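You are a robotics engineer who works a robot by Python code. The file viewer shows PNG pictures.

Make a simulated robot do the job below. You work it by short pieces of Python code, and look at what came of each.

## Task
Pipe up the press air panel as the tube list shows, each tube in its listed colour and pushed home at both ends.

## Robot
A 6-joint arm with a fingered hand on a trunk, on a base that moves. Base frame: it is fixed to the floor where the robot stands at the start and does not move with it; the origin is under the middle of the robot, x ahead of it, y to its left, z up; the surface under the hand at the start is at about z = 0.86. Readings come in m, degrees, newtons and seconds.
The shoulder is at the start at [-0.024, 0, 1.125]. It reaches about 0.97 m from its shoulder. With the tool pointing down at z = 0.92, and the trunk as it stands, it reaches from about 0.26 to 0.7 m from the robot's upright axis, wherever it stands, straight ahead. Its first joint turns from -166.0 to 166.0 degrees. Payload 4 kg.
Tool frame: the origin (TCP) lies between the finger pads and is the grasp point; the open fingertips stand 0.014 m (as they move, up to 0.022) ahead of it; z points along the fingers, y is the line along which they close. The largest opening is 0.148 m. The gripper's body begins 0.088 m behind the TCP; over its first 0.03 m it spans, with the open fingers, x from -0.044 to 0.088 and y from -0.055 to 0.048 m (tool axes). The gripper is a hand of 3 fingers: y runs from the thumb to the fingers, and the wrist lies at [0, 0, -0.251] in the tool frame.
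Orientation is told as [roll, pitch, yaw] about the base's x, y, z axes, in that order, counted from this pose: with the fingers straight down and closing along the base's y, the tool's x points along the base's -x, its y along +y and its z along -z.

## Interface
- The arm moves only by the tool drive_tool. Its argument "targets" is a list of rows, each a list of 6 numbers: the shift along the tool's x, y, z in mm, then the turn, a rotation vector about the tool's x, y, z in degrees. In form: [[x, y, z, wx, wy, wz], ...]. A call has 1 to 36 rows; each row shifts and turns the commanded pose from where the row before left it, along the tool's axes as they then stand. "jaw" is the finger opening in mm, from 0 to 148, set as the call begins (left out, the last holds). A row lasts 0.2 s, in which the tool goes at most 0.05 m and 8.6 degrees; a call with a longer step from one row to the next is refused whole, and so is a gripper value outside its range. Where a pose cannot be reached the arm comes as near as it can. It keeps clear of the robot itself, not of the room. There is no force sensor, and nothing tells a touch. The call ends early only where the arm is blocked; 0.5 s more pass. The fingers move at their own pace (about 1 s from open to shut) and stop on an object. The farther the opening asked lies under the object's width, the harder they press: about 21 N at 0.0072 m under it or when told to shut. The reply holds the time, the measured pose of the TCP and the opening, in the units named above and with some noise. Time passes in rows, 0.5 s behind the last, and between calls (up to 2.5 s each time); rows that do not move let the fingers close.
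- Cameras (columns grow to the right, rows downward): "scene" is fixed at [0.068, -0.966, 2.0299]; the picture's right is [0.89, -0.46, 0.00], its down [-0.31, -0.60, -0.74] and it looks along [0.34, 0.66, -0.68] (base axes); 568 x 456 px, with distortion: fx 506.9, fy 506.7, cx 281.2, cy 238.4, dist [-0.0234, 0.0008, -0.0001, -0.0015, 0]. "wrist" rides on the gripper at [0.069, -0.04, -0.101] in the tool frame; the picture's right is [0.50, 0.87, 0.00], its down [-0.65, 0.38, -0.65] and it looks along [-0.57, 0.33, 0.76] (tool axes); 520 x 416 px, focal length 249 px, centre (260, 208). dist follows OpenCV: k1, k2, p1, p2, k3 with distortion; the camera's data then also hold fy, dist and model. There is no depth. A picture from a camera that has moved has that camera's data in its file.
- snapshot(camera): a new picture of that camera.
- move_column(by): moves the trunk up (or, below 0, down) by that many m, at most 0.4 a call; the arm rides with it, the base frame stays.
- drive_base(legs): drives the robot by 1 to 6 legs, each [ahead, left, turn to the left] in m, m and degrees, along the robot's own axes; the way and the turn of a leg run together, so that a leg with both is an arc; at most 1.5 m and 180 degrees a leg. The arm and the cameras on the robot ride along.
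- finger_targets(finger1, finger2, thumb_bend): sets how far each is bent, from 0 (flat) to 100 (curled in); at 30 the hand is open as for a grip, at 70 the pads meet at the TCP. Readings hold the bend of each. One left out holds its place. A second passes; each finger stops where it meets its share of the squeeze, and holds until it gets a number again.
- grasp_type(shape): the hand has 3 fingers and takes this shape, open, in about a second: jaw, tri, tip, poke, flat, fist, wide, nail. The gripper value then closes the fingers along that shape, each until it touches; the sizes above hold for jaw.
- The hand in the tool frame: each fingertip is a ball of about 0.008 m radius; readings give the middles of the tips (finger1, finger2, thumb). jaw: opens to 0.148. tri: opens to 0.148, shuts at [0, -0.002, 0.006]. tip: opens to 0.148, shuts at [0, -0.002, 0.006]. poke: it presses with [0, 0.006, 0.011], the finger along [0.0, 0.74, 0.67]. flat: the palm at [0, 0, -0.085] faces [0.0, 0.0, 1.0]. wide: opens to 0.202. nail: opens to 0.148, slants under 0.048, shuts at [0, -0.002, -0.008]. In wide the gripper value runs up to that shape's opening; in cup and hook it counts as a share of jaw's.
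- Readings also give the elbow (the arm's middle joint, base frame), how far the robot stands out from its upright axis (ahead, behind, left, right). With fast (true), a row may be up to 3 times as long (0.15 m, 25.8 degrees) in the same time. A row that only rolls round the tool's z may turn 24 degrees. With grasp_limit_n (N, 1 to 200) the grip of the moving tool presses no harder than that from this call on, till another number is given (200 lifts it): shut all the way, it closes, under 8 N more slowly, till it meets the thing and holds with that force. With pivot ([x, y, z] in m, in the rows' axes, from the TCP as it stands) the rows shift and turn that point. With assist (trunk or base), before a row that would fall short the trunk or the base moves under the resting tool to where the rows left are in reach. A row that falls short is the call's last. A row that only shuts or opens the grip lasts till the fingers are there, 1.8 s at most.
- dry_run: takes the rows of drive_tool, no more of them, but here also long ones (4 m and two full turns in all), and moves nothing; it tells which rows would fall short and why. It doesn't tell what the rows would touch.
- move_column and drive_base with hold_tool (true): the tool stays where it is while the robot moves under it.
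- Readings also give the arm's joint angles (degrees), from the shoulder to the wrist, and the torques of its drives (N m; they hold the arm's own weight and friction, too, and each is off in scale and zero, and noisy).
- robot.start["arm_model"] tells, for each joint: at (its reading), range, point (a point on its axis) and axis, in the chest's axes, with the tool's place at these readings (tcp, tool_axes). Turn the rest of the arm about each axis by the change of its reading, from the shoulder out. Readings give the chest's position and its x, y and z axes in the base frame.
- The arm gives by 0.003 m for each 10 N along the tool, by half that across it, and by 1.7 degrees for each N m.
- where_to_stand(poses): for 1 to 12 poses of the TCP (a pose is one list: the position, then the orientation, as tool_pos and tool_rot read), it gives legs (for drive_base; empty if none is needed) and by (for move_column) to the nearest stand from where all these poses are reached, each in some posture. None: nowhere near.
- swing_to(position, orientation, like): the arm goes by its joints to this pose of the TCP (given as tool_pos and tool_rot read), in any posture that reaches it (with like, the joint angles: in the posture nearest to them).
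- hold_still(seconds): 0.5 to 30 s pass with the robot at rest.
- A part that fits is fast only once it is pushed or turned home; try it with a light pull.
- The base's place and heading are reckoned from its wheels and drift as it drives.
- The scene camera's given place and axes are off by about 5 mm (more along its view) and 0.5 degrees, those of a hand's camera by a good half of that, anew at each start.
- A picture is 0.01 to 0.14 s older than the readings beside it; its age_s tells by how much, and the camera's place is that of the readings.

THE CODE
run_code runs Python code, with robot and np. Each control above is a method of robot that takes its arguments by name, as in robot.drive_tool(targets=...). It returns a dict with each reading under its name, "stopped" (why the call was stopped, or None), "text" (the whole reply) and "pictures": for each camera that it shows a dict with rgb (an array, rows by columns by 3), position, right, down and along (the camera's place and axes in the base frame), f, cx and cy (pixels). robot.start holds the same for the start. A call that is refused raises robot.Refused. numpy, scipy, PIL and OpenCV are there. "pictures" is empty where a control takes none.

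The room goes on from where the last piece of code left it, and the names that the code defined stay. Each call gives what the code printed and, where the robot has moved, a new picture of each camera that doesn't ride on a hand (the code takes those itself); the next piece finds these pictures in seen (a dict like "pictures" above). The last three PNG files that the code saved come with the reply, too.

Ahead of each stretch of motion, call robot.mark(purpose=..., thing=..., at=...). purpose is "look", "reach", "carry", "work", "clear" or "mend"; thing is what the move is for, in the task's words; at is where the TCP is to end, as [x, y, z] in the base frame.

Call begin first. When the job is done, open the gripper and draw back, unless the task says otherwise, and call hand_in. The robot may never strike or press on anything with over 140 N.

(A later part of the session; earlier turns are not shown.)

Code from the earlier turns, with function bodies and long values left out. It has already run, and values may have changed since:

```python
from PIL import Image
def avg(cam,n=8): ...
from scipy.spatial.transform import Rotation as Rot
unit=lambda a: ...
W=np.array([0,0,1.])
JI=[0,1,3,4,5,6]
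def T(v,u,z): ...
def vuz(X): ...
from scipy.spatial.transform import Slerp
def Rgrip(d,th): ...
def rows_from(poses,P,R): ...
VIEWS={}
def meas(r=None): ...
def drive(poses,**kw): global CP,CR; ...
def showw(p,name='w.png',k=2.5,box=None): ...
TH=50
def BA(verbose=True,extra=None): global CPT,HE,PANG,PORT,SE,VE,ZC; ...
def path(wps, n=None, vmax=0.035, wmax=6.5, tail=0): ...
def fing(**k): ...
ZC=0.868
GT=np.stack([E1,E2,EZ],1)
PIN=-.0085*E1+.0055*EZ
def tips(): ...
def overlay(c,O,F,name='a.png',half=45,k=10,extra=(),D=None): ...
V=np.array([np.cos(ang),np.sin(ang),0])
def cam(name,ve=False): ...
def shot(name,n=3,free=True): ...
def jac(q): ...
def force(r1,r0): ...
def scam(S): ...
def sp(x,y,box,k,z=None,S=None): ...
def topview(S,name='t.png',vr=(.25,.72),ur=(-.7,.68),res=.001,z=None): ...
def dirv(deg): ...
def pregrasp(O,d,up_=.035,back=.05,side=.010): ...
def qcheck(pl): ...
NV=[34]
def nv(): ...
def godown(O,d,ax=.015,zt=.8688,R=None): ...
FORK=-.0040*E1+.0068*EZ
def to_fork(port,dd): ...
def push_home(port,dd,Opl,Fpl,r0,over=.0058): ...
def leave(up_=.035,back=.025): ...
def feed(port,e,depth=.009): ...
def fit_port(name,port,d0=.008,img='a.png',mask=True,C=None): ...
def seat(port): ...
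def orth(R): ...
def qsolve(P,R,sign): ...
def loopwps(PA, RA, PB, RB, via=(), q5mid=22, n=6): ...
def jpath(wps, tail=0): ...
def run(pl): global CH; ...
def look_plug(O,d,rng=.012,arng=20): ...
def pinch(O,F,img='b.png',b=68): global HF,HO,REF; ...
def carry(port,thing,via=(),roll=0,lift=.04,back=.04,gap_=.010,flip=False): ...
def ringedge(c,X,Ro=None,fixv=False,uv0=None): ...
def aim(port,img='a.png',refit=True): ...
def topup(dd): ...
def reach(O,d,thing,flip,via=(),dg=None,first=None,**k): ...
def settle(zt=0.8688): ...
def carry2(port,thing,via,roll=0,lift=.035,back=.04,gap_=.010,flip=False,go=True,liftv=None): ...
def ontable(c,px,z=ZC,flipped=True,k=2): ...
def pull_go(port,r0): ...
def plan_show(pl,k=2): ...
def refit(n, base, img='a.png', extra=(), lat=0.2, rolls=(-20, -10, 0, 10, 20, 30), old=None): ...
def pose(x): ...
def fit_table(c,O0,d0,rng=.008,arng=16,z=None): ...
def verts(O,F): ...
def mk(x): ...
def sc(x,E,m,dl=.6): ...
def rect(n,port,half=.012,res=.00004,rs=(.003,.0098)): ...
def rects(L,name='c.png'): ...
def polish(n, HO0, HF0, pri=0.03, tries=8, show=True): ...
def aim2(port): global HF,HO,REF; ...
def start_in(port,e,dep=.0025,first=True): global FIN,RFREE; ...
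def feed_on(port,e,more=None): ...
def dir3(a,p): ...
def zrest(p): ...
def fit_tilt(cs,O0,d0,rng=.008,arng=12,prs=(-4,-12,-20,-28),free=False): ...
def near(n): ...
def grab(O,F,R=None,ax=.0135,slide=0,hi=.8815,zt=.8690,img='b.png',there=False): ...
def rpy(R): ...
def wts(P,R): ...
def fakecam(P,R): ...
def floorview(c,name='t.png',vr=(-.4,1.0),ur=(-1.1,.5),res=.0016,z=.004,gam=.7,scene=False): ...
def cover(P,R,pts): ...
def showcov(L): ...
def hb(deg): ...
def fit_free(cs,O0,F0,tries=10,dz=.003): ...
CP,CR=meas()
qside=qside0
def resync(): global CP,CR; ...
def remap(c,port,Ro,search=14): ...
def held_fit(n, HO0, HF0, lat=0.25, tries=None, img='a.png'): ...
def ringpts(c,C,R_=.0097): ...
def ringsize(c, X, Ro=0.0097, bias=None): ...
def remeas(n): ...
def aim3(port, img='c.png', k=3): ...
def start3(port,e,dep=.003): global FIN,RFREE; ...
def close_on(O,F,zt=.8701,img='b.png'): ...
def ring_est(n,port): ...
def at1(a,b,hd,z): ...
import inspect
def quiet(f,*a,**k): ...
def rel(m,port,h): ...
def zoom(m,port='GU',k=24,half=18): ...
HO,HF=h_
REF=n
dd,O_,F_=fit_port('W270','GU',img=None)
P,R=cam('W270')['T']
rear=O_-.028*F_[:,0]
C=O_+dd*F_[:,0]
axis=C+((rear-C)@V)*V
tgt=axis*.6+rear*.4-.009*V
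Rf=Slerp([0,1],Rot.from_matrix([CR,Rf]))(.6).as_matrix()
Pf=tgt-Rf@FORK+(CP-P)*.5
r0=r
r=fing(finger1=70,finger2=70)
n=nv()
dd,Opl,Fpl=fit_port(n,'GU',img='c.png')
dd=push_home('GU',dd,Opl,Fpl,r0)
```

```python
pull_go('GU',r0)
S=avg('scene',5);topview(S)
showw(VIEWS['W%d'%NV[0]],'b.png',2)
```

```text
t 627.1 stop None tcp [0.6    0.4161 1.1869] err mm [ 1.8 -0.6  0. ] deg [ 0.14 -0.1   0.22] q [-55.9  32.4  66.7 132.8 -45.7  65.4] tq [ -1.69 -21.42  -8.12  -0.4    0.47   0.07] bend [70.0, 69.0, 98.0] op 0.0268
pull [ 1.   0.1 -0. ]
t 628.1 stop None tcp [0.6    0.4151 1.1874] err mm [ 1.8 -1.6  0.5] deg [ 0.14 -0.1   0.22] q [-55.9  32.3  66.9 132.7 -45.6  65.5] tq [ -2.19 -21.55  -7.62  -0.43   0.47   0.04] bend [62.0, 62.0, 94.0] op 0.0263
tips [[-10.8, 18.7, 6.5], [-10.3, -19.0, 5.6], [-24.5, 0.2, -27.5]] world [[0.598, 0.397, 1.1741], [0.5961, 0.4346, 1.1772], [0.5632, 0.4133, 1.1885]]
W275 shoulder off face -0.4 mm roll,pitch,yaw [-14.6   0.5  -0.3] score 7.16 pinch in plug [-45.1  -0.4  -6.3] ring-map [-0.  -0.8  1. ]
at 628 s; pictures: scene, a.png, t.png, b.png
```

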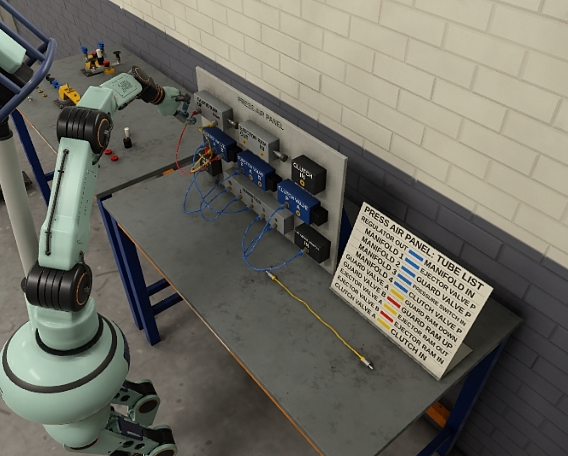

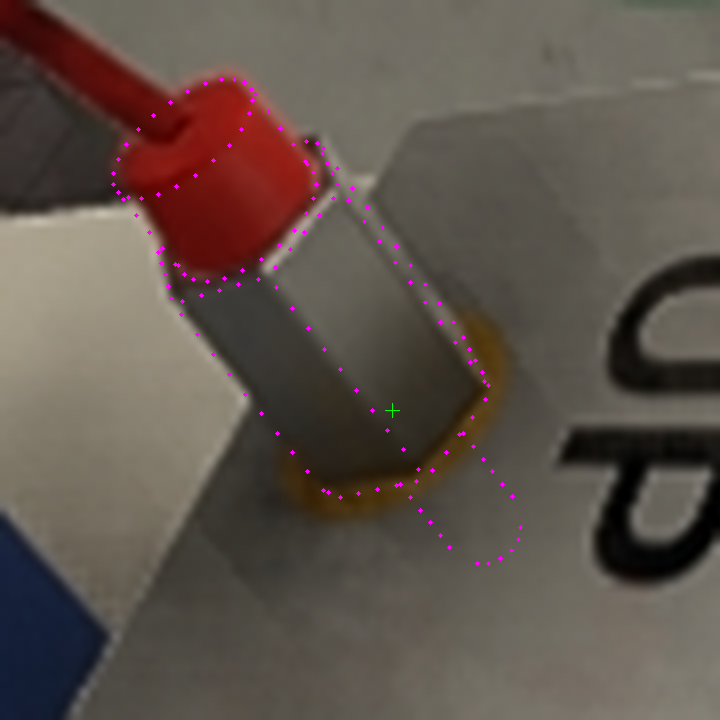

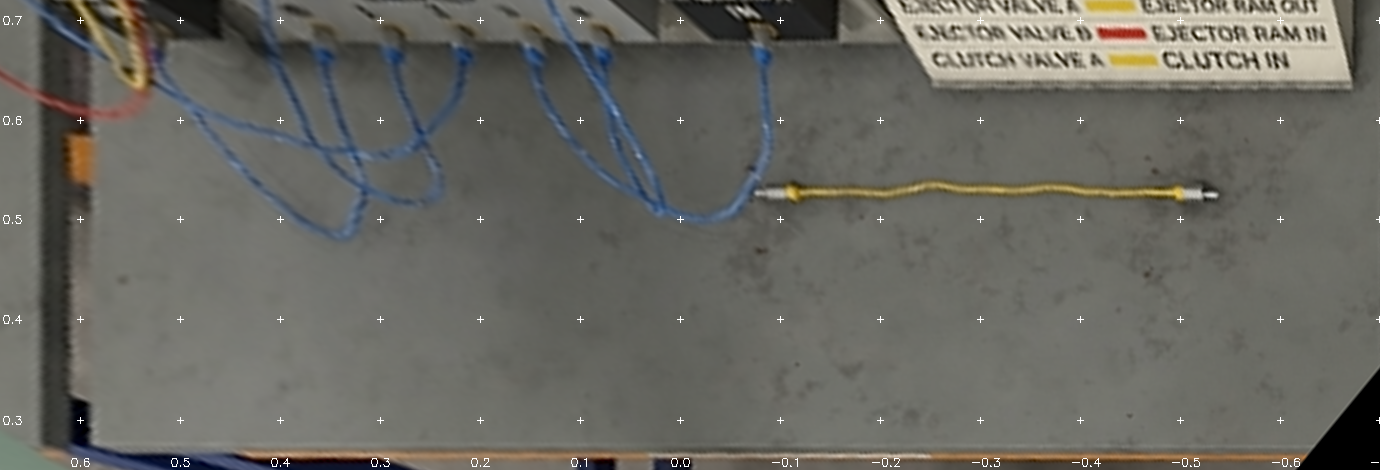

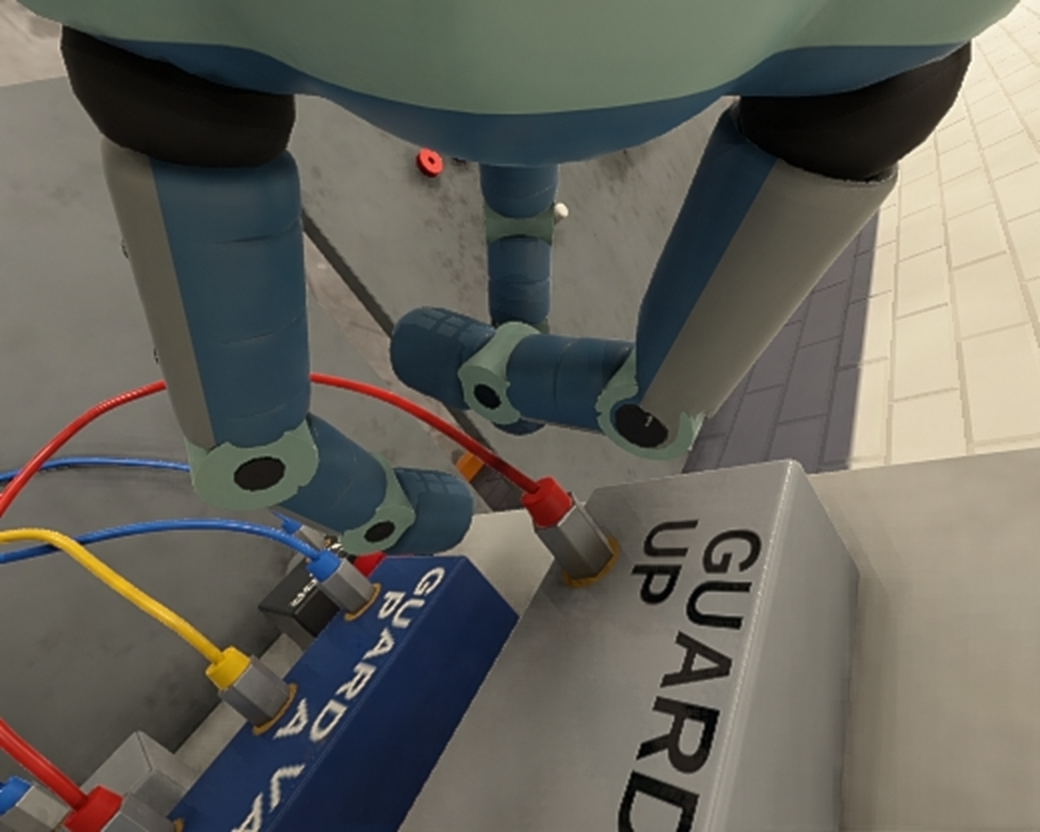

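```python
S0=dict(robot.start['pictures']['scene']);S0['rgb']=np.asarray(S0['rgb'],float)
topview(S0,'a.png',vr=(.1,1.1),ur=(-.9,.8),res=.00125)
Image.fromarray(np.asarray(robot.start['pictures']['scene']['rgb']).astype(np.uint8)).resize((1420,1140),Image.BICUBIC).save('b.png')
Image.fromarray(np.asarray(robot.start['pictures']['wrist']['rgb']).astype(np.uint8)).resize((1040,832),Image.BICUBIC).save('c.png')
print(robot.start['text'])
```

```text
time: 0.0
tool_pos: [0.3295, 0.1025, 1.3411]
tool_rot: [0.1, 0.0, -0.1]
opening: 0.1479
shape: jaw
bend: [30.0, 30.0, 30.0]
fingertips: [[0.071, 0.0411, 0.0056], [-0.0713, 0.0408, 0.0062], [0.0001, -0.0818, 0.0061]]
joint angles: [-19.3, -7.9, 0.0, 81.6, -2.5, 99.1, -71.2]
joint torques: [-0.24, -8.77, -1.03, -7.07, 0.1, 0.13, 0.12]
elbow: [0.0109, -0.0077, 1.5001]
trunk travel left (down, up): [-0.275, 0.042]
robot x, y, heading: [0.001, 0.002, -0.1]
stands out: [0.413, 0.278, 0.349, 0.26]
chest position: [-0.0545, 0.0002, 1.1298]
chest axes: [[0.9912, 0.0, -0.1322], [0.0, 1.0, 0.0], [0.1322, 0.0, 0.9912]]
at 628 s; pictures: a.png, b.png, c.png
```

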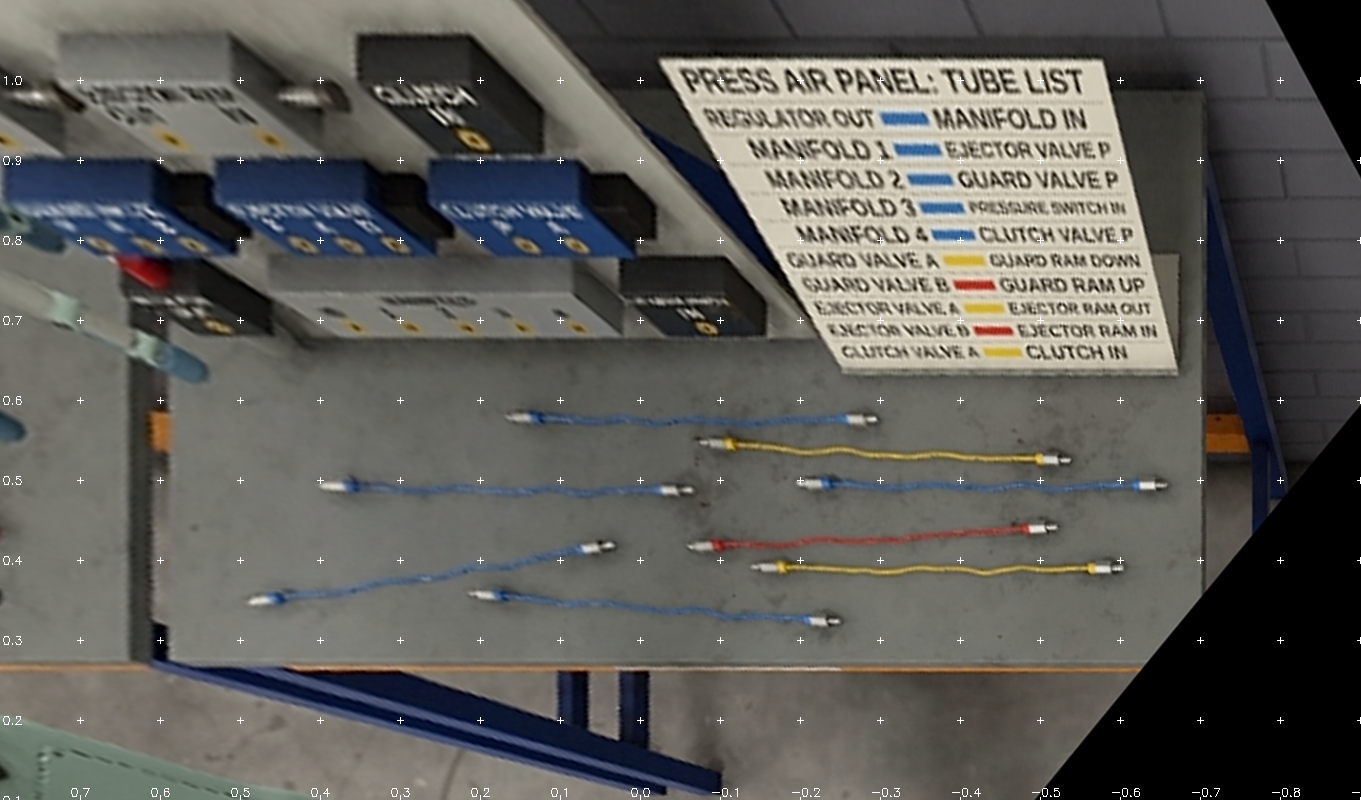

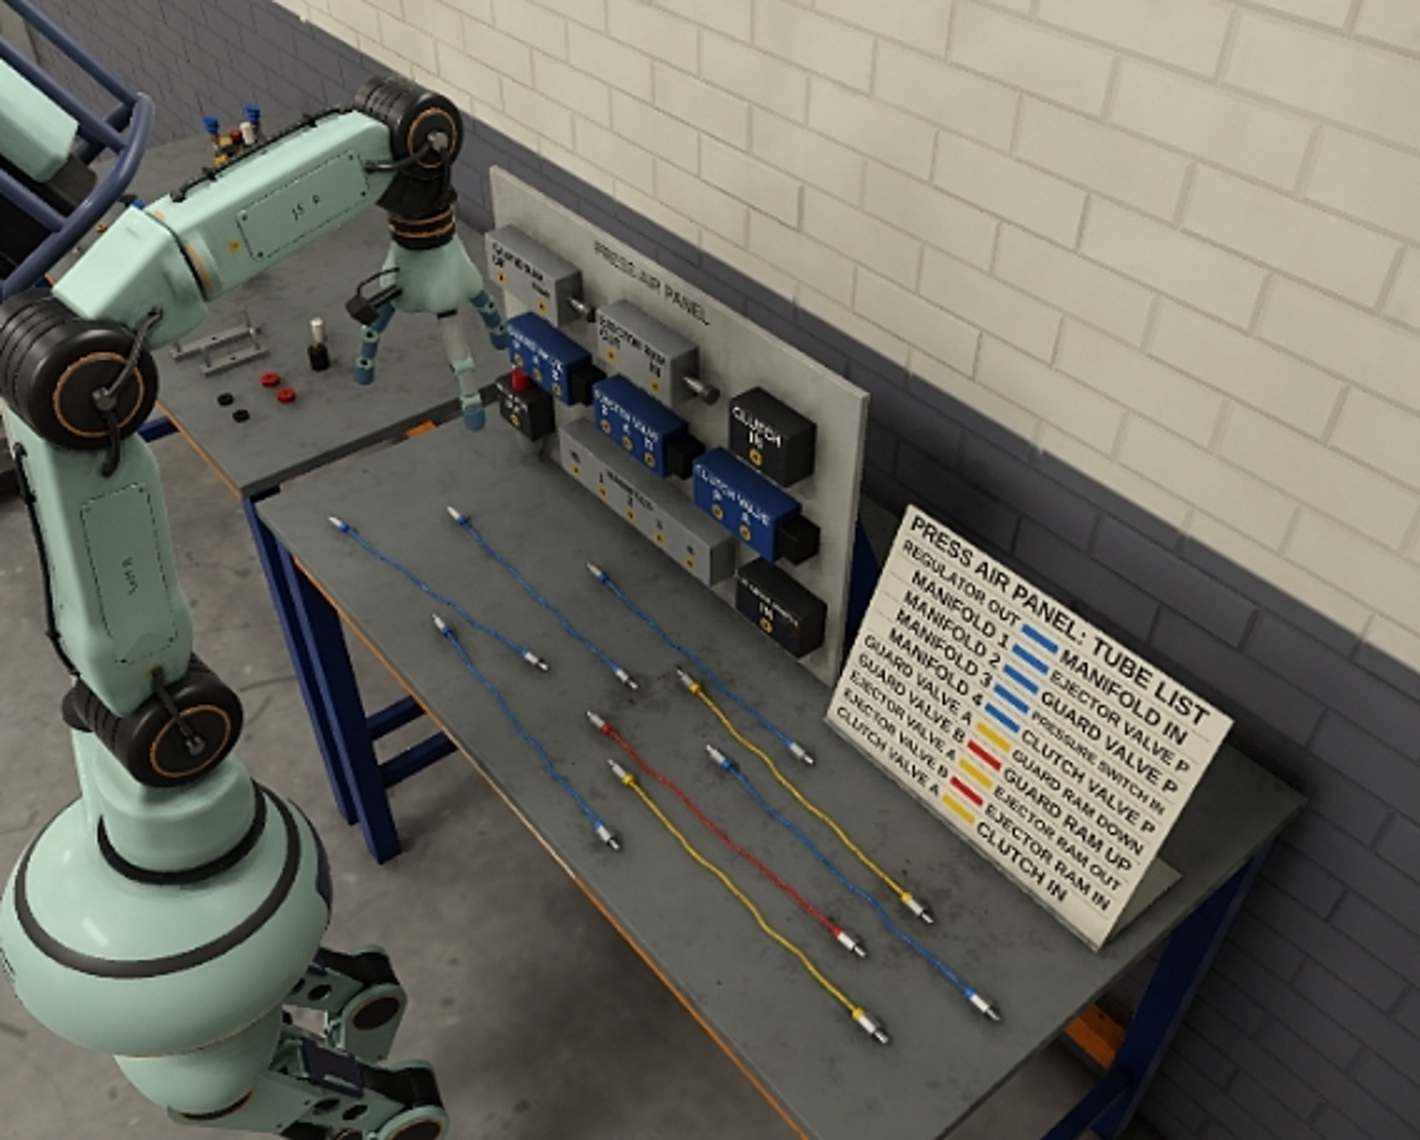

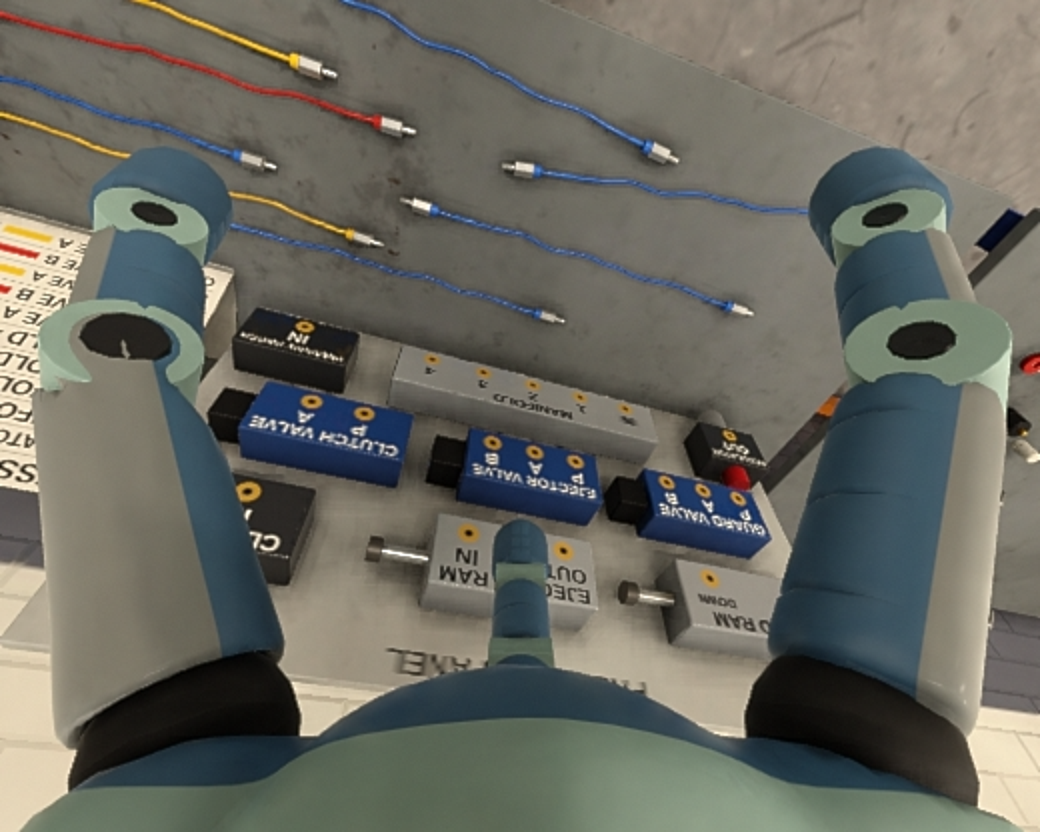

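```python
print({k:np.round(vuz(v),4).tolist() for k,v in PORT.items()})
print(TH,np.round(PIN@GT*1000,1))
OR=T(.529,-.528,ZC);dR=dirv(-90)
def qq(P,R):
    out=[]
    for f in(0,1):
        try: out.append(np.round(qside(P,R,f)[JI]).astype(int).tolist())
        except Exception as ex: out.append(None)
    return out
Pn,Rn=pregrasp(OR,dR,up_=.034,back=.04,side=.008);print('R',qq(Pn,Rn))
for port in('EA','EO'):
    for ro in(-20,-10,0,10,20):
        R=Rot.from_rotvec(V*np.radians(ro)).as_matrix()@Rgrip(V,TH);P=PORT[port]-.04*V-R@PIN;print(port,ro,qq(P,R))
for v,u,z,hd in((.48,-.54,1.0,-90),(.45,-.5,1.1,-70),(.44,-.35,1.15,-45),(.44,-.2,1.15,-20),(.44,-.05,1.12,10),(.44,.1,1.1,30),(.44,.25,1.08,40),(.44,.25,1.08,10),(.5,.2,1.08,0)):
    print(v,u,z,hd,qq(T(v,u,z),Rgrip(dirv(hd),TH)))
```

```text
{'GD': [0.6414, 0.3186, 1.1812], 'EO': [0.6411, 0.1631, 1.1812], 'EI': [0.641, 0.0728, 1.1812], 'CI': [0.6412, -0.1119, 1.1802], 'GP': [0.6414, 0.3977, 1.0606], 'GA': [0.6413, 0.3484, 1.0605], 'GB': [0.6408, 0.3007, 1.0599], 'EP': [0.6412, 0.1864, 1.0606], 'EA': [0.6411, 0.138, 1.0605], 'EB': [0.6411, 0.0899, 1.0606], 'CP': [0.641, -0.0463, 1.0605], 'CA': [0.641, -0.0984, 1.0605], 'RO': [0.6413, 0.429, 0.9412], 'MI': [0.6412, 0.2688, 0.9403], 'M1': [0.6412, 0.2036, 0.9402], 'M2': [0.6412, 0.1384, 0.9402], 'M3': [0.6412, 0.0732, 0.9402], 'M4': [0.641, 0.008, 0.9402], 'PS': [0.6411, -0.1423, 0.9397], 'GU': [0.6412, 0.418, 1.1798]}
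50 [-8.5  0.   5.5]
R [[16, 53, 73, -69, 45, -66], [16, 53, 73, 111, -45, 114]]
EA -20 [[-37, 22, 107, -93, 34, -88], [-37, 22, 107, 87, -34, 92]]
EA -10 [[-33, 20, 109, -96, 25, -80], [-33, 20, 109, 84, -25, 100]]
EA 0 [[-30, 18, 110, -106, 17, -65], [-30, 18, 110, 74, -17, 115]]
EA 10 [[-26, 17, 112, -137, 10, -28], [-26, 17, 112, 43, -10, 152]]
EA 20 [[-22, 17, 114, 165, 11, 35], [-22, 17, 114, -15, -11, -145]]
EO -20 [[-40, 15, 96, -69, 41, -117], [-40, 15, 96, 111, -41, 63]]
EO -10 [[-37, 12, 98, -63, 33, -116], [-37, 12, 98, 117, -32, 64]]
EO 0 [[-34, 10, 100, -55, 24, -117], [-34, 10, 100, 125, -24, 63]]
EO 10 [[-30, 9, 102, -42, 15, -123], [-30, 9, 102, 139, -15, 57]]
EO 20 [[-26, 8, 104, -5, 8, -153], [-26, 8, 104, 175, -8, 27]]
0.48 -0.54 1.0 -90 [[23, 45, 74, -63, 42, -79], [23, 45, 74, 117, -42, 101]]
0.45 -0.5 1.1 -70 [[27, 24, 95, -65, 23, -93], [27, 24, 95, 115, -23, 87]]
0.44 -0.35 1.15 -45 [[23, 3, 117, -59, 7, -112], [23, 3, 117, 121, -7, 68]]
0.44 -0.2 1.15 -20 [[15, -8, 130, 85, 6, 92], [15, -8, 130, -95, -6, -88]]
0.44 -0.05 1.12 10 [[6, -9, 137, 96, 21, 65], [6, -9, 137, -84, -21, -115]]
0.44 0.1 1.1 30 [[-13, -5, 137, 103, 21, 55], [-13, -5, 137, -77, -21, -125]]
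0.44 0.25 1.08 40 [[-34, 4, 132, 131, 14, 33], [-34, 4, 132, -49, -14, -147]]
0.44 0.25 1.08 10 [[-51, 6, 130, -109, 27, -54], [-51, 6, 130, 71, -27, 126]]
0.5 0.2 1.08 0 [[-44, 10, 124, -102, 28, -59], [-44, 10, 123, 78, -28, 121]]
at 628 s; pictures: none, as the robot has not moved
```

```python
Pn,Rn=pregrasp(OR,dR,up_=.034,back=.04,side=.008)
pl,QQ=jpath([(CP+.045*W-.012*V,CR,2.5,1),(T(.52,.30,1.29),None,2,1),(T(.45,0,1.24),None,2,1),(T(.47,-.33,1.08),None,2,1),(Pn+.04*W-.015*dR,Rn,3,1),(Pn,Rn,2.5,1)])
plan_show(pl,2);print(np.round(QQ[::3]));print(len(pl))
print(robot.dry_run(targets=rows_from(pl[:36],CP,CR))['text'])
```

```text
rows 41 q min [-57. -11.  65. 111. -50.  62.] max [ 16.  53. 117. 135. -45. 114.] end [ 16.  53.  73. 111. -45. 114.] pitch [44. 44. 44. 43. 44. 44. 44. 44. 45. 44. 43. 41. 40. 40.]
[0.596 0.417 1.195] wrist [0.415 0.401 1.368] cam [0.553 0.341 1.29 ] dir 2 pitch -4
[0.591 0.417 1.214] wrist [0.41  0.401 1.387] cam [0.548 0.341 1.309] dir 2 pitch -4
[0.58  0.405 1.235] wrist [0.399 0.391 1.408] cam [0.537 0.33  1.33 ] dir 2 pitch -4
[0.559 0.369 1.256] wrist [0.378 0.359 1.429] cam [0.513 0.294 1.35 ] dir 0 pitch -4
[0.533 0.324 1.278] wrist [0.35  0.319 1.45 ] cam [0.484 0.25  1.371] dir -2 pitch -3
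[0.513 0.27  1.285] wrist [0.329 0.276 1.456] cam [0.459 0.199 1.377] dir -6 pitch -3
[0.498 0.207 1.275] wrist [0.318 0.232 1.448] cam [0.439 0.142 1.368] dir -11 pitch -4
[0.483 0.142 1.264] wrist [0.308 0.187 1.437] cam [0.417 0.084 1.358] dir -18 pitch -4
[0.467 0.074 1.252] wrist [0.3   0.143 1.426] cam [0.395 0.026 1.347] dir -25 pitch -4
[0.453 0.005 1.239] wrist [0.298 0.101 1.412] cam [ 0.374 -0.03   1.334] dir -34 pitch -4
[ 0.454 -0.061  1.211] wrist [0.322 0.062 1.386] cam [ 0.373 -0.081  1.309] dir -44 pitch -4
[ 0.458 -0.126  1.179] wrist [0.354 0.02  1.355] cam [ 0.379 -0.131  1.281] dir -53 pitch -5
[ 0.461 -0.19   1.148] wrist [ 0.386 -0.028  1.324] cam [ 0.385 -0.181  1.252] dir -62 pitch -5
[ 0.465 -0.252  1.118] wrist [ 0.415 -0.079  1.292] cam [ 0.392 -0.232  1.222] dir -70 pitch -4
[ 0.469 -0.312  1.088] wrist [ 0.44  -0.131  1.26 ] cam [ 0.399 -0.281  1.192] dir -77 pitch -3
[ 0.482 -0.36   1.051] wrist [ 0.466 -0.175  1.221] cam [ 0.413 -0.322  1.153] dir -82 pitch -3
[ 0.497 -0.4    1.011] wrist [ 0.491 -0.213  1.178] cam [ 0.43  -0.357  1.112] dir -85 pitch -2
[ 0.512 -0.437  0.975] wrist [ 0.51  -0.247  1.139] cam [ 0.444 -0.389  1.073] dir -88 pitch -1
[ 0.52  -0.461  0.946] wrist [ 0.52  -0.269  1.108] cam [ 0.451 -0.41   1.042] dir -90 pitch 0
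[ 0.521 -0.47   0.927] wrist [ 0.521 -0.277  1.088] cam [ 0.452 -0.418  1.023] dir -90 pitch 0
[ 0.521 -0.475  0.912] wrist [ 0.521 -0.283  1.073] cam [ 0.452 -0.424  1.007] dir -90 pitch 0
[ 0.521 -0.475  0.912] wrist [ 0.521 -0.283  1.073] cam [ 0.452 -0.424  1.007] dir -90 pitch 0
[[-56.  32.  66. 133. -47.  65.]
 [-57.  30.  65. 135. -50.  62.]
 [-57.  21.  74. 134. -50.  64.]
 [-55.   9.  87. 132. -50.  69.]
 [-50.   0.  99. 130. -50.  74.]
 [-42.  -7. 109. 128. -49.  79.]
 [-32. -11. 116. 126. -49.  84.]
 [-19.  -5. 116. 123. -48.  89.]
 [ -8.   4. 113. 121. -48.  95.]
 [  2.  15. 106. 119. -47. 100.]
 [  8.  27.  96. 116. -47. 105.]
 [ 12.  39.  85. 114. -47. 109.]
 [ 15.  48.  75. 113. -46. 112.]
 [ 15.  52.  73. 111. -45. 114.]]
41
every row is in reach
fingertips at the last pose, as now bent (base frame): [[0.581, -0.336, 0.947], [0.618, -0.327, 0.946], [0.592, -0.297, 0.958]]
at 628 s; pictures: scene
```

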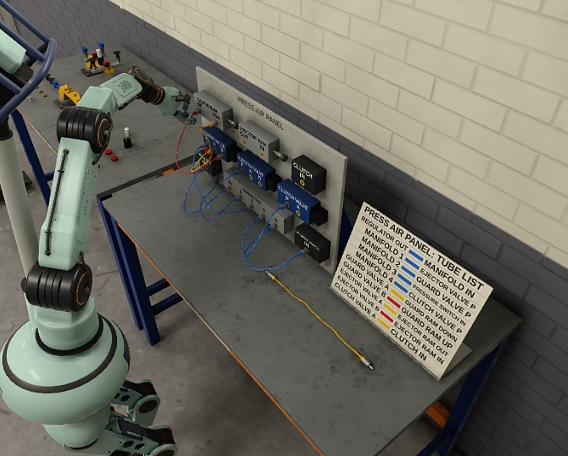

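```python
def resamp(pl,n):
    Ps=np.array([CP]+[p for p,_ in pl]);sl=Slerp(np.arange(len(Ps)),Rot.from_matrix([CR]+[r for _,r in pl]));xs=np.linspace(0,len(pl),n+1)[1:]
    out=[(np.array([np.interp(x,np.arange(len(Ps)),Ps[:,k]) for k in range(3)]),sl(x).as_matrix()) for x in xs];out[-1]=pl[-1]
    rw=np.array(rows_from(out,CP,CR));print('max step',np.linalg.norm(rw[:,:3],axis=1).max().round(1),np.linalg.norm(rw[:,3:],axis=1).max().round(1));return out
p2=resamp(pl,36)
robot.mark(purpose='reach',thing='yellow tube for EJECTOR VALVE A',at=[float(x) for x in Pn])
r=run(p2)
O,F=look_plug(OR,dR);print(np.round(vuz(O),4),np.round(vuz(F[:,0]),3))
```

```text
max step 41.3 5.6
t 635.8 stop None tcp [ 0.5208 -0.4775  0.9101] err mm [-0.2 -2.3 -1.6] deg [-0.    0.1   0.11] q [ 15.7  53.   72.6 110.5 -44.6 114.4] tq [  0.99 -25.71  -6.13  -0.53  -0.17   0.12] bend [62.0, 62.0, 95.0] op 0.0263
plug [ 0.5251 -0.5259  0.8677] dir -92.7 roll 0.4 score 7.86
[ 0.5251 -0.5259  0.8677] [-0.047 -0.999  0.   ]
at 636 s; pictures: scene, w.png, a.png
```

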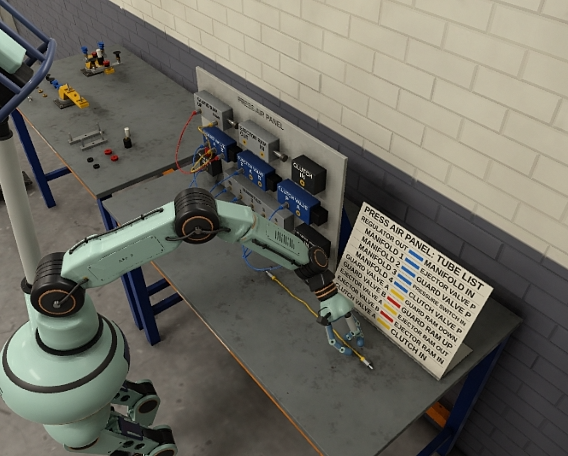

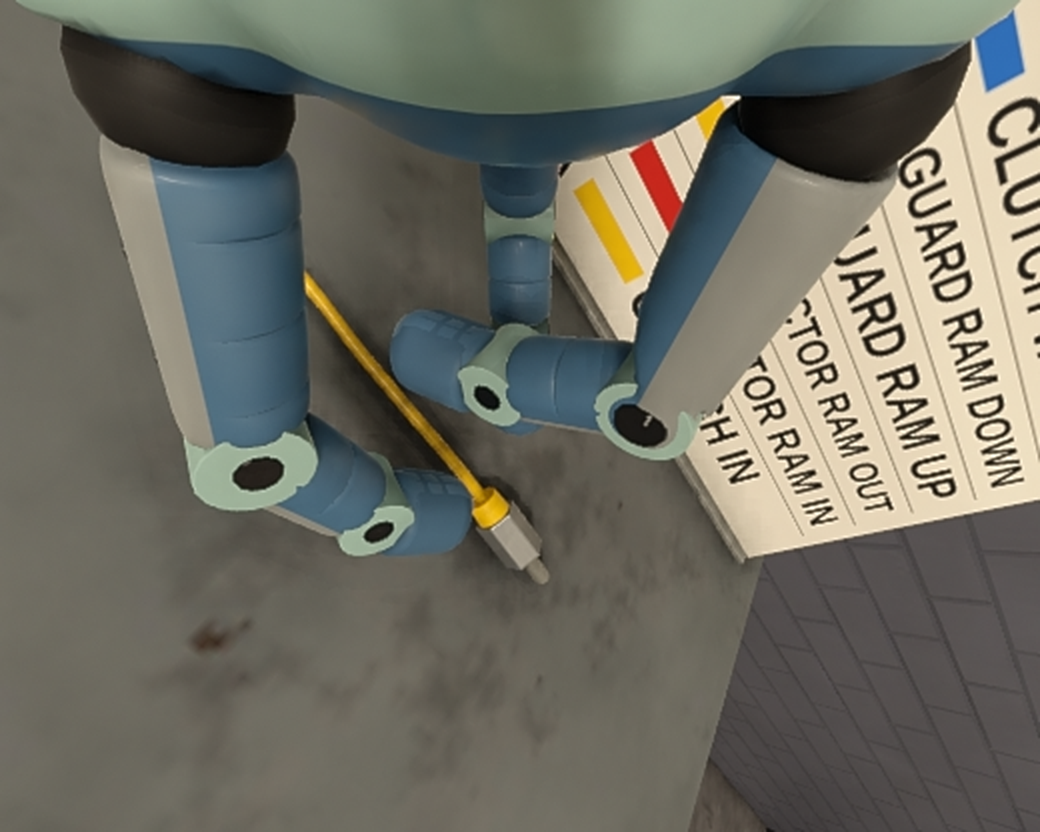

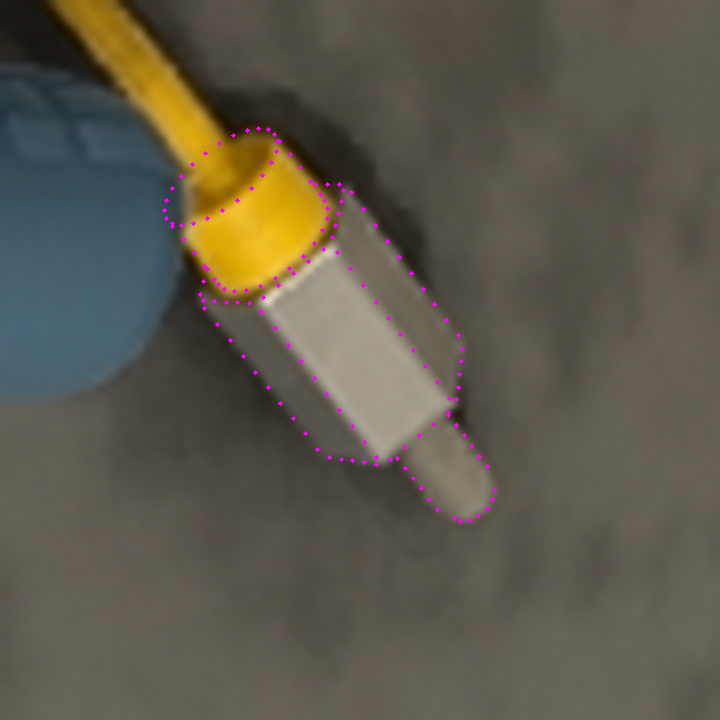

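```python
grab(O,F,zt=.8700,hi=.8820)
```

```text
wrist [ 0.5347 -0.3216  1.0433] cam [ 0.4592 -0.4588  0.9776] q [ 18.  61.   0.  61. 115. -46. 109.]
t 637.2 stop None tcp [ 0.5261 -0.5139  0.8811] err mm [ 0.4 -0.3 -0.9] deg [ 0.01  0.2  -0.1 ] q [ 17.8  61.   60.7 114.8 -46.5 109.3] tq [  1.47 -26.21  -6.04  -0.45  -0.16   0.1 ] bend [62.0, 62.0, 95.0] op 0.0256
open [[-14.0, -18.3, 1.0], [-14.6, 20.3, 0.8]]
t 638.5 stop None tcp [ 0.526  -0.5141  0.8809] err mm [ 0.3 -0.4 -1.1] deg [ 0.01  0.2  -0.1 ] q [ 17.9  61.   60.7 114.8 -46.5 109.3] tq [  0.97 -26.32  -6.51  -0.49  -0.22   0.08] bend [65.0, 64.0, 95.0] op 0.024
tips [[-10.2, 15.3, 4.9], [-9.8, -16.0, 5.3], [-24.5, 0.2, -27.5]] world [[0.5108, -0.5106, 0.87], [0.542, -0.5126, 0.8699], [0.5276, -0.4773, 0.8798]]
tips z 0.8701 need -0.1 sink -2.2
t 639.6 stop None tcp [ 0.526  -0.5142  0.881 ] err mm [ 0.3 -0.6 -1. ] deg [ 0.01  0.2  -0.1 ] q [ 17.9  61.   60.7 114.8 -46.5 109.3] tq [  1.09 -26.46  -6.52  -0.45  -0.23   0.07] bend [66.0, 66.0, 96.0] op 0.0273
tips [[-6.1, 13.5, 8.1], [-6.0, -13.1, 8.1], [-24.5, 0.2, -27.5]] world [[0.5124, -0.5158, 0.8712], [0.539, -0.5172, 0.8712], [0.5276, -0.4774, 0.8799]]
tip distance 26.6
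held: score 7.31 pitch up -0.2 yaw left -1.1 roll 1.6; pinch in plug frame [-16.4   0.1   3.3] tip(tool) [10.7  0.8 33.4] spread [0.3, 0.4, 0.3, 1.7]
at 640 s; pictures: scene, b.png
```

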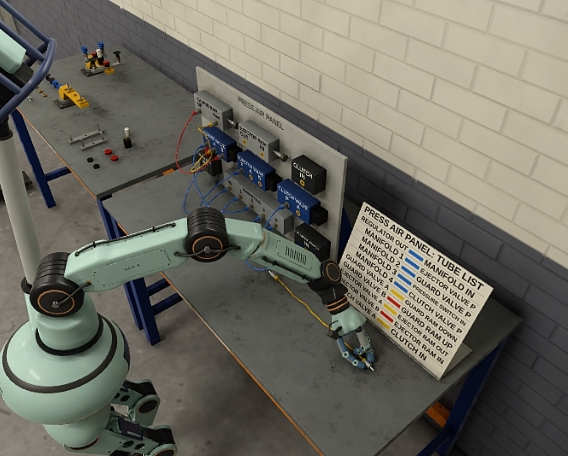

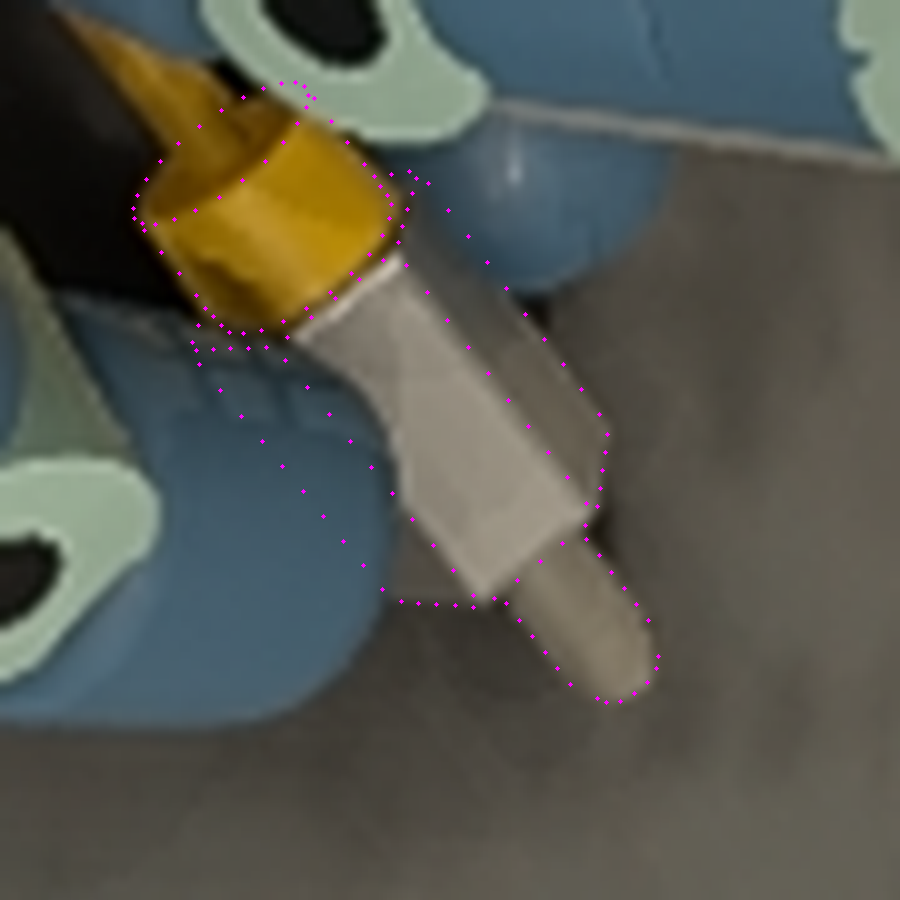

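```python
O1,F1=meas()[0]+meas()[1]@HO,meas()[1]@HF;d=unit(F[:,0]*[1,1,0])
fing(finger1=64.6,finger2=64.6)
drive([(CP+.0015*d-.0007*W,CR),(CP+.0025*d-.0013*W,CR)]);tips()
pinch(O,F,'b.png')
```

```text
t 640.9 stop None tcp [ 0.526  -0.5141  0.8809] err mm [ 0.3 -0.4 -1.1] deg [ 0.01  0.2  -0.1 ] q [ 17.9  61.   60.7 114.8 -46.5 109.3] tq [  1.06 -26.19  -6.7   -0.5   -0.2    0.12] bend [64.0, 64.0, 95.0] op 0.026
tips [[-9.1, 16.0, 6.0], [-8.9, -15.4, 7.0], [-24.5, 0.2, -27.5]] world [[0.51, -0.5121, 0.8701], [0.5413, -0.5145, 0.8695], [0.5276, -0.4773, 0.8798]]
t 641.5 stop None tcp [ 0.5262 -0.5177  0.8806] err mm [ 0.6 -1.6 -0.1] deg [-0.09  0.2  -0.1 ] q [ 18.1  61.2  60.1 115.1 -46.6 108.7] tq [  1.08 -26.81  -6.32  -0.58  -0.14   0.1 ] bend [64.0, 64.0, 94.0] op 0.0261
tips [[-9.1, 16.0, 6.0], [-9.1, -16.3, 5.8], [-24.5, 0.2, -27.5]] world [[0.5103, -0.5157, 0.8698], [0.5425, -0.5171, 0.8698], [0.5278, -0.481, 0.8794]]
t 642.7 stop None tcp [ 0.5263 -0.5174  0.8806] err mm [ 0.7 -1.3 -0.1] deg [ 0.01  0.2  -0.1 ] q [ 18.1  61.2  60.2 115.1 -46.5 108.8] tq [  1.01 -26.55  -6.97  -0.5   -0.21   0.11] bend [66.0, 66.0, 95.0] op 0.0262
tips [[-7.6, 12.6, 7.1], [-5.5, -13.3, 6.7], [-24.5, 0.2, -27.5]] world [[0.5136, -0.5174, 0.8703], [0.5395, -0.5197, 0.872], [0.5279, -0.4807, 0.8795]]
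tip distance 26.0
held: score 7.38 pitch up 0.0 yaw left -3.8 roll 3.7; pinch in plug frame [-17.    0.2   5.7] tip(tool) [ 8.8  1.5 34.1] spread [0.7, 0.1, 0.2, 0.1]
at 643 s; pictures: scene, b.png
```

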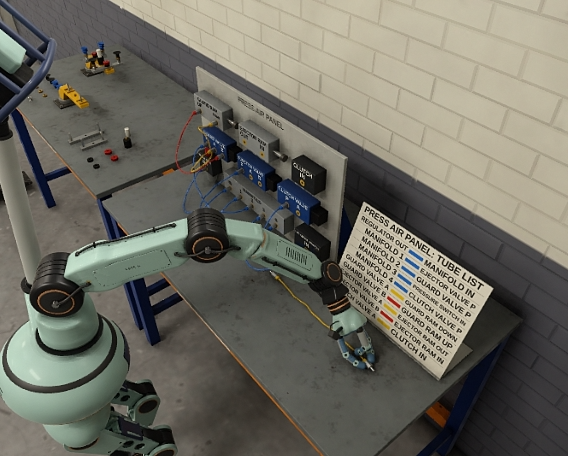

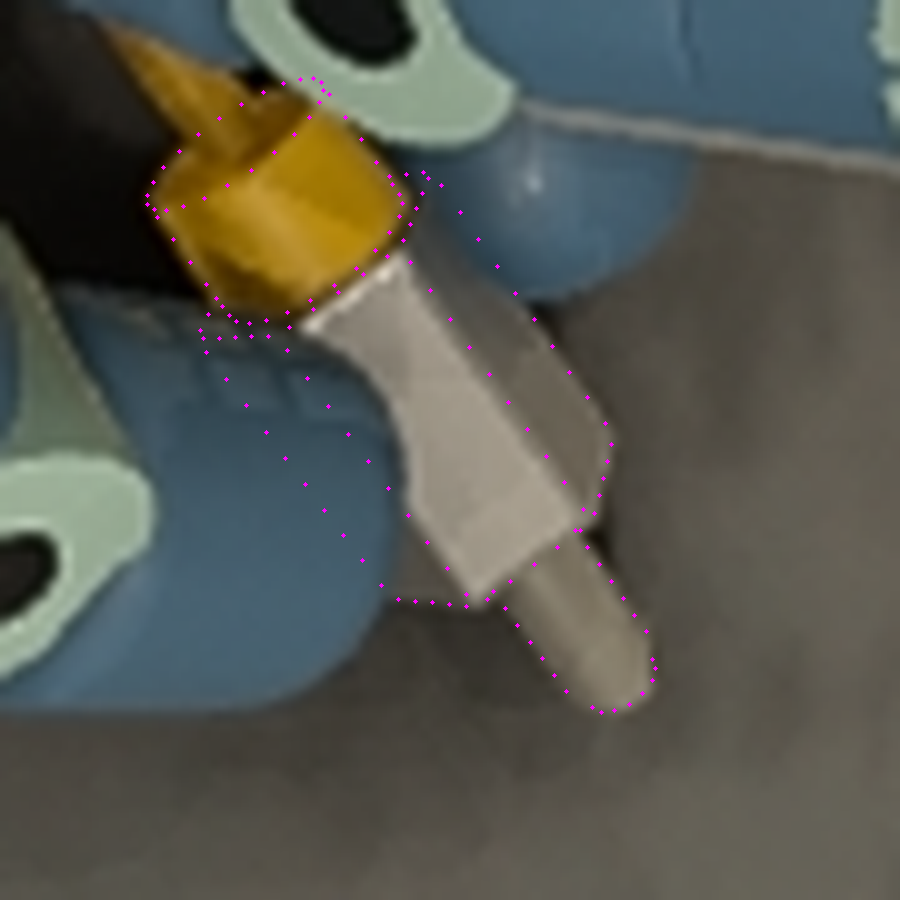

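```python
n0=REF;n=nv();shot(n,10,free=False);c=cam(n);P,R=c['T']
h=polish(n,HO,HF,pri=.05);Ow=P+R@h[0];print('plug world',np.round(vuz(Ow),4),np.round(vuz(Ow-.02*R@h[1][:,0]),4))
overlay(c,Ow,R@h[1],'a.png')
m='W%d'%(int(n0[1:])-1);c1=cam(m);P1,R1=c1['T'];h1=polish(m,*h,pri=.05);print('first pinch',np.round(vuz(P1+R1@h1[0]),4),np.round(vuz(P1+R1@(h1[0]-.02*h1[1][:,0])),4))
m='W%d'%(int(n0[1:])-2);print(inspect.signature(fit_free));
Image.fromarray(np.hstack([np.clip(cam(k)['rgb'],0,255).astype(np.uint8)[::-1,::-1][170:300,200:320].repeat(5,0).repeat(5,1) for k in('W%d'%(int(n0[1:])-1),n)])).save('b.png')
```

```text
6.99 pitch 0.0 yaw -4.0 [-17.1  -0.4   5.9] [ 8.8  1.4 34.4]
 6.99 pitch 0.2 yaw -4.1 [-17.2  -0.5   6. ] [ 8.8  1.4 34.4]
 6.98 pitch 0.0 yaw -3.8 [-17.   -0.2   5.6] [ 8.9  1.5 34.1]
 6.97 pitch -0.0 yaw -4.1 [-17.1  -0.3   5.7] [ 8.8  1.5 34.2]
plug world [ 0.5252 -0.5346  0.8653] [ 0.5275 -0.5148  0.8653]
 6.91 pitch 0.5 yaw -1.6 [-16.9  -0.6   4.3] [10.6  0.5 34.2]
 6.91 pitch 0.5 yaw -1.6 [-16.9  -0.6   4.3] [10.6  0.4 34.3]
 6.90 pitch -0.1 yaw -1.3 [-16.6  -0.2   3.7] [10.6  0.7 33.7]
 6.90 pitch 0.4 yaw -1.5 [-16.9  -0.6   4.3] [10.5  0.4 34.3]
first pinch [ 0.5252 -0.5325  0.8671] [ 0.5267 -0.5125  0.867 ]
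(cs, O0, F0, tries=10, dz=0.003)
at 643 s; pictures: a.png, b.png
```

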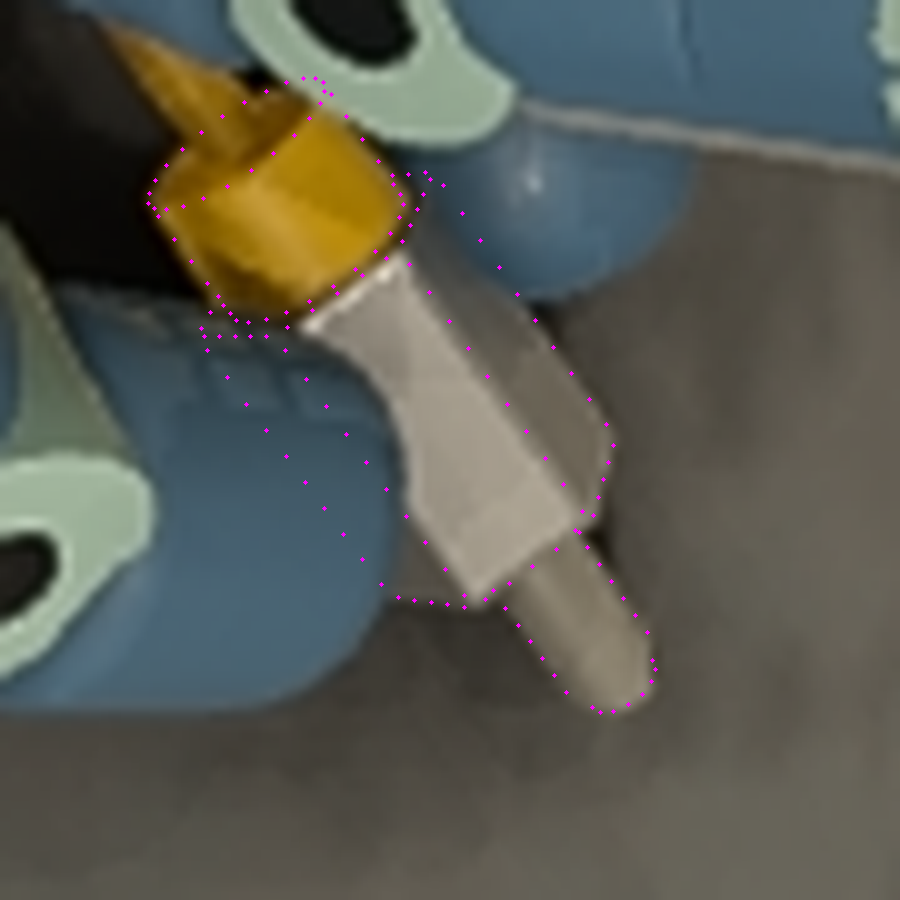

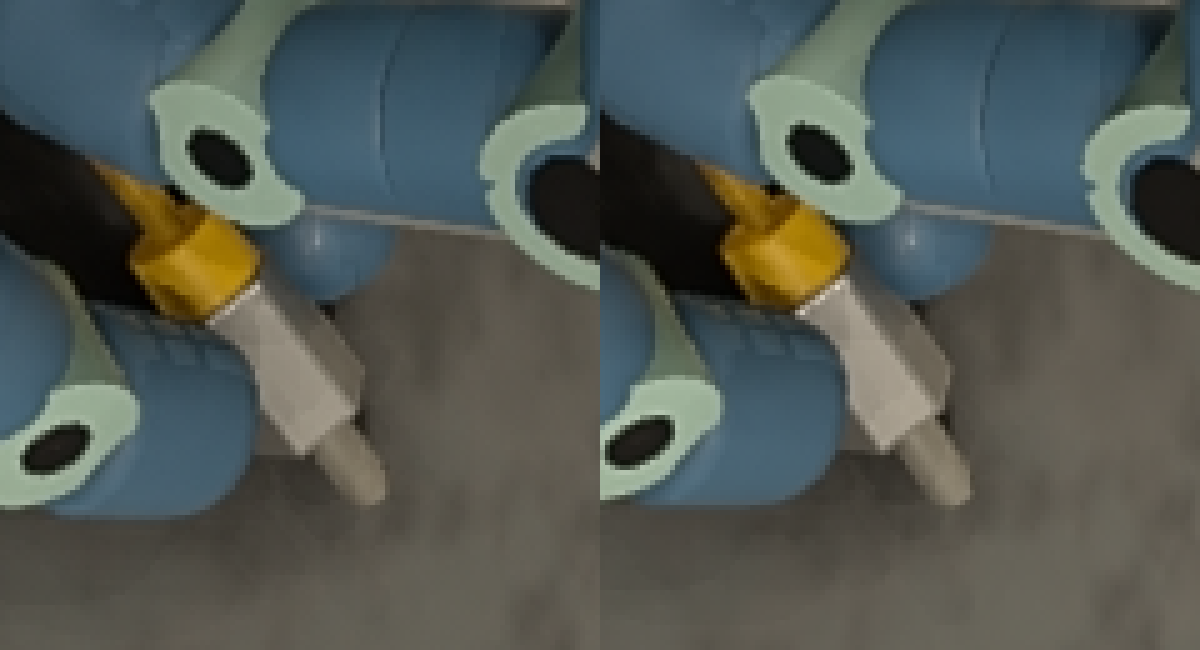

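```python
O2,F2=Ow.copy(),R@h[1];d=unit(F2[:,0]*[1,1,0])
robot.mark(purpose='mend',thing='yellow tube: deeper pinch on the plug',at=[float(x) for x in CP-.003*W+.003*d])
fing(finger1=63.6,finger2=63.6)
n=nv();shot(n,6,free=False);c=cam(n)
overlay(c,O2-.002*d,F2,'a.png')
```

```text
t 644.2 stop None tcp [ 0.5258 -0.517   0.8808] err mm [ 0.2 -0.9  0.1] deg [ 0.01  0.2  -0.1 ] q [ 18.1  61.3  60.1 115.1 -46.5 108.8] tq [  1.12 -26.56  -6.61  -0.47  -0.21   0.05] bend [64.0, 64.0, 95.0] op 0.0267
tips [[-10.0, 15.9, 6.7], [-9.0, -16.4, 6.8], [-24.5, 0.2, -27.5]] world [[0.5099, -0.5149, 0.8689], [0.5421, -0.5172, 0.8695], [0.5273, -0.4802, 0.8797]]
at 644 s; pictures: scene, a.png
```

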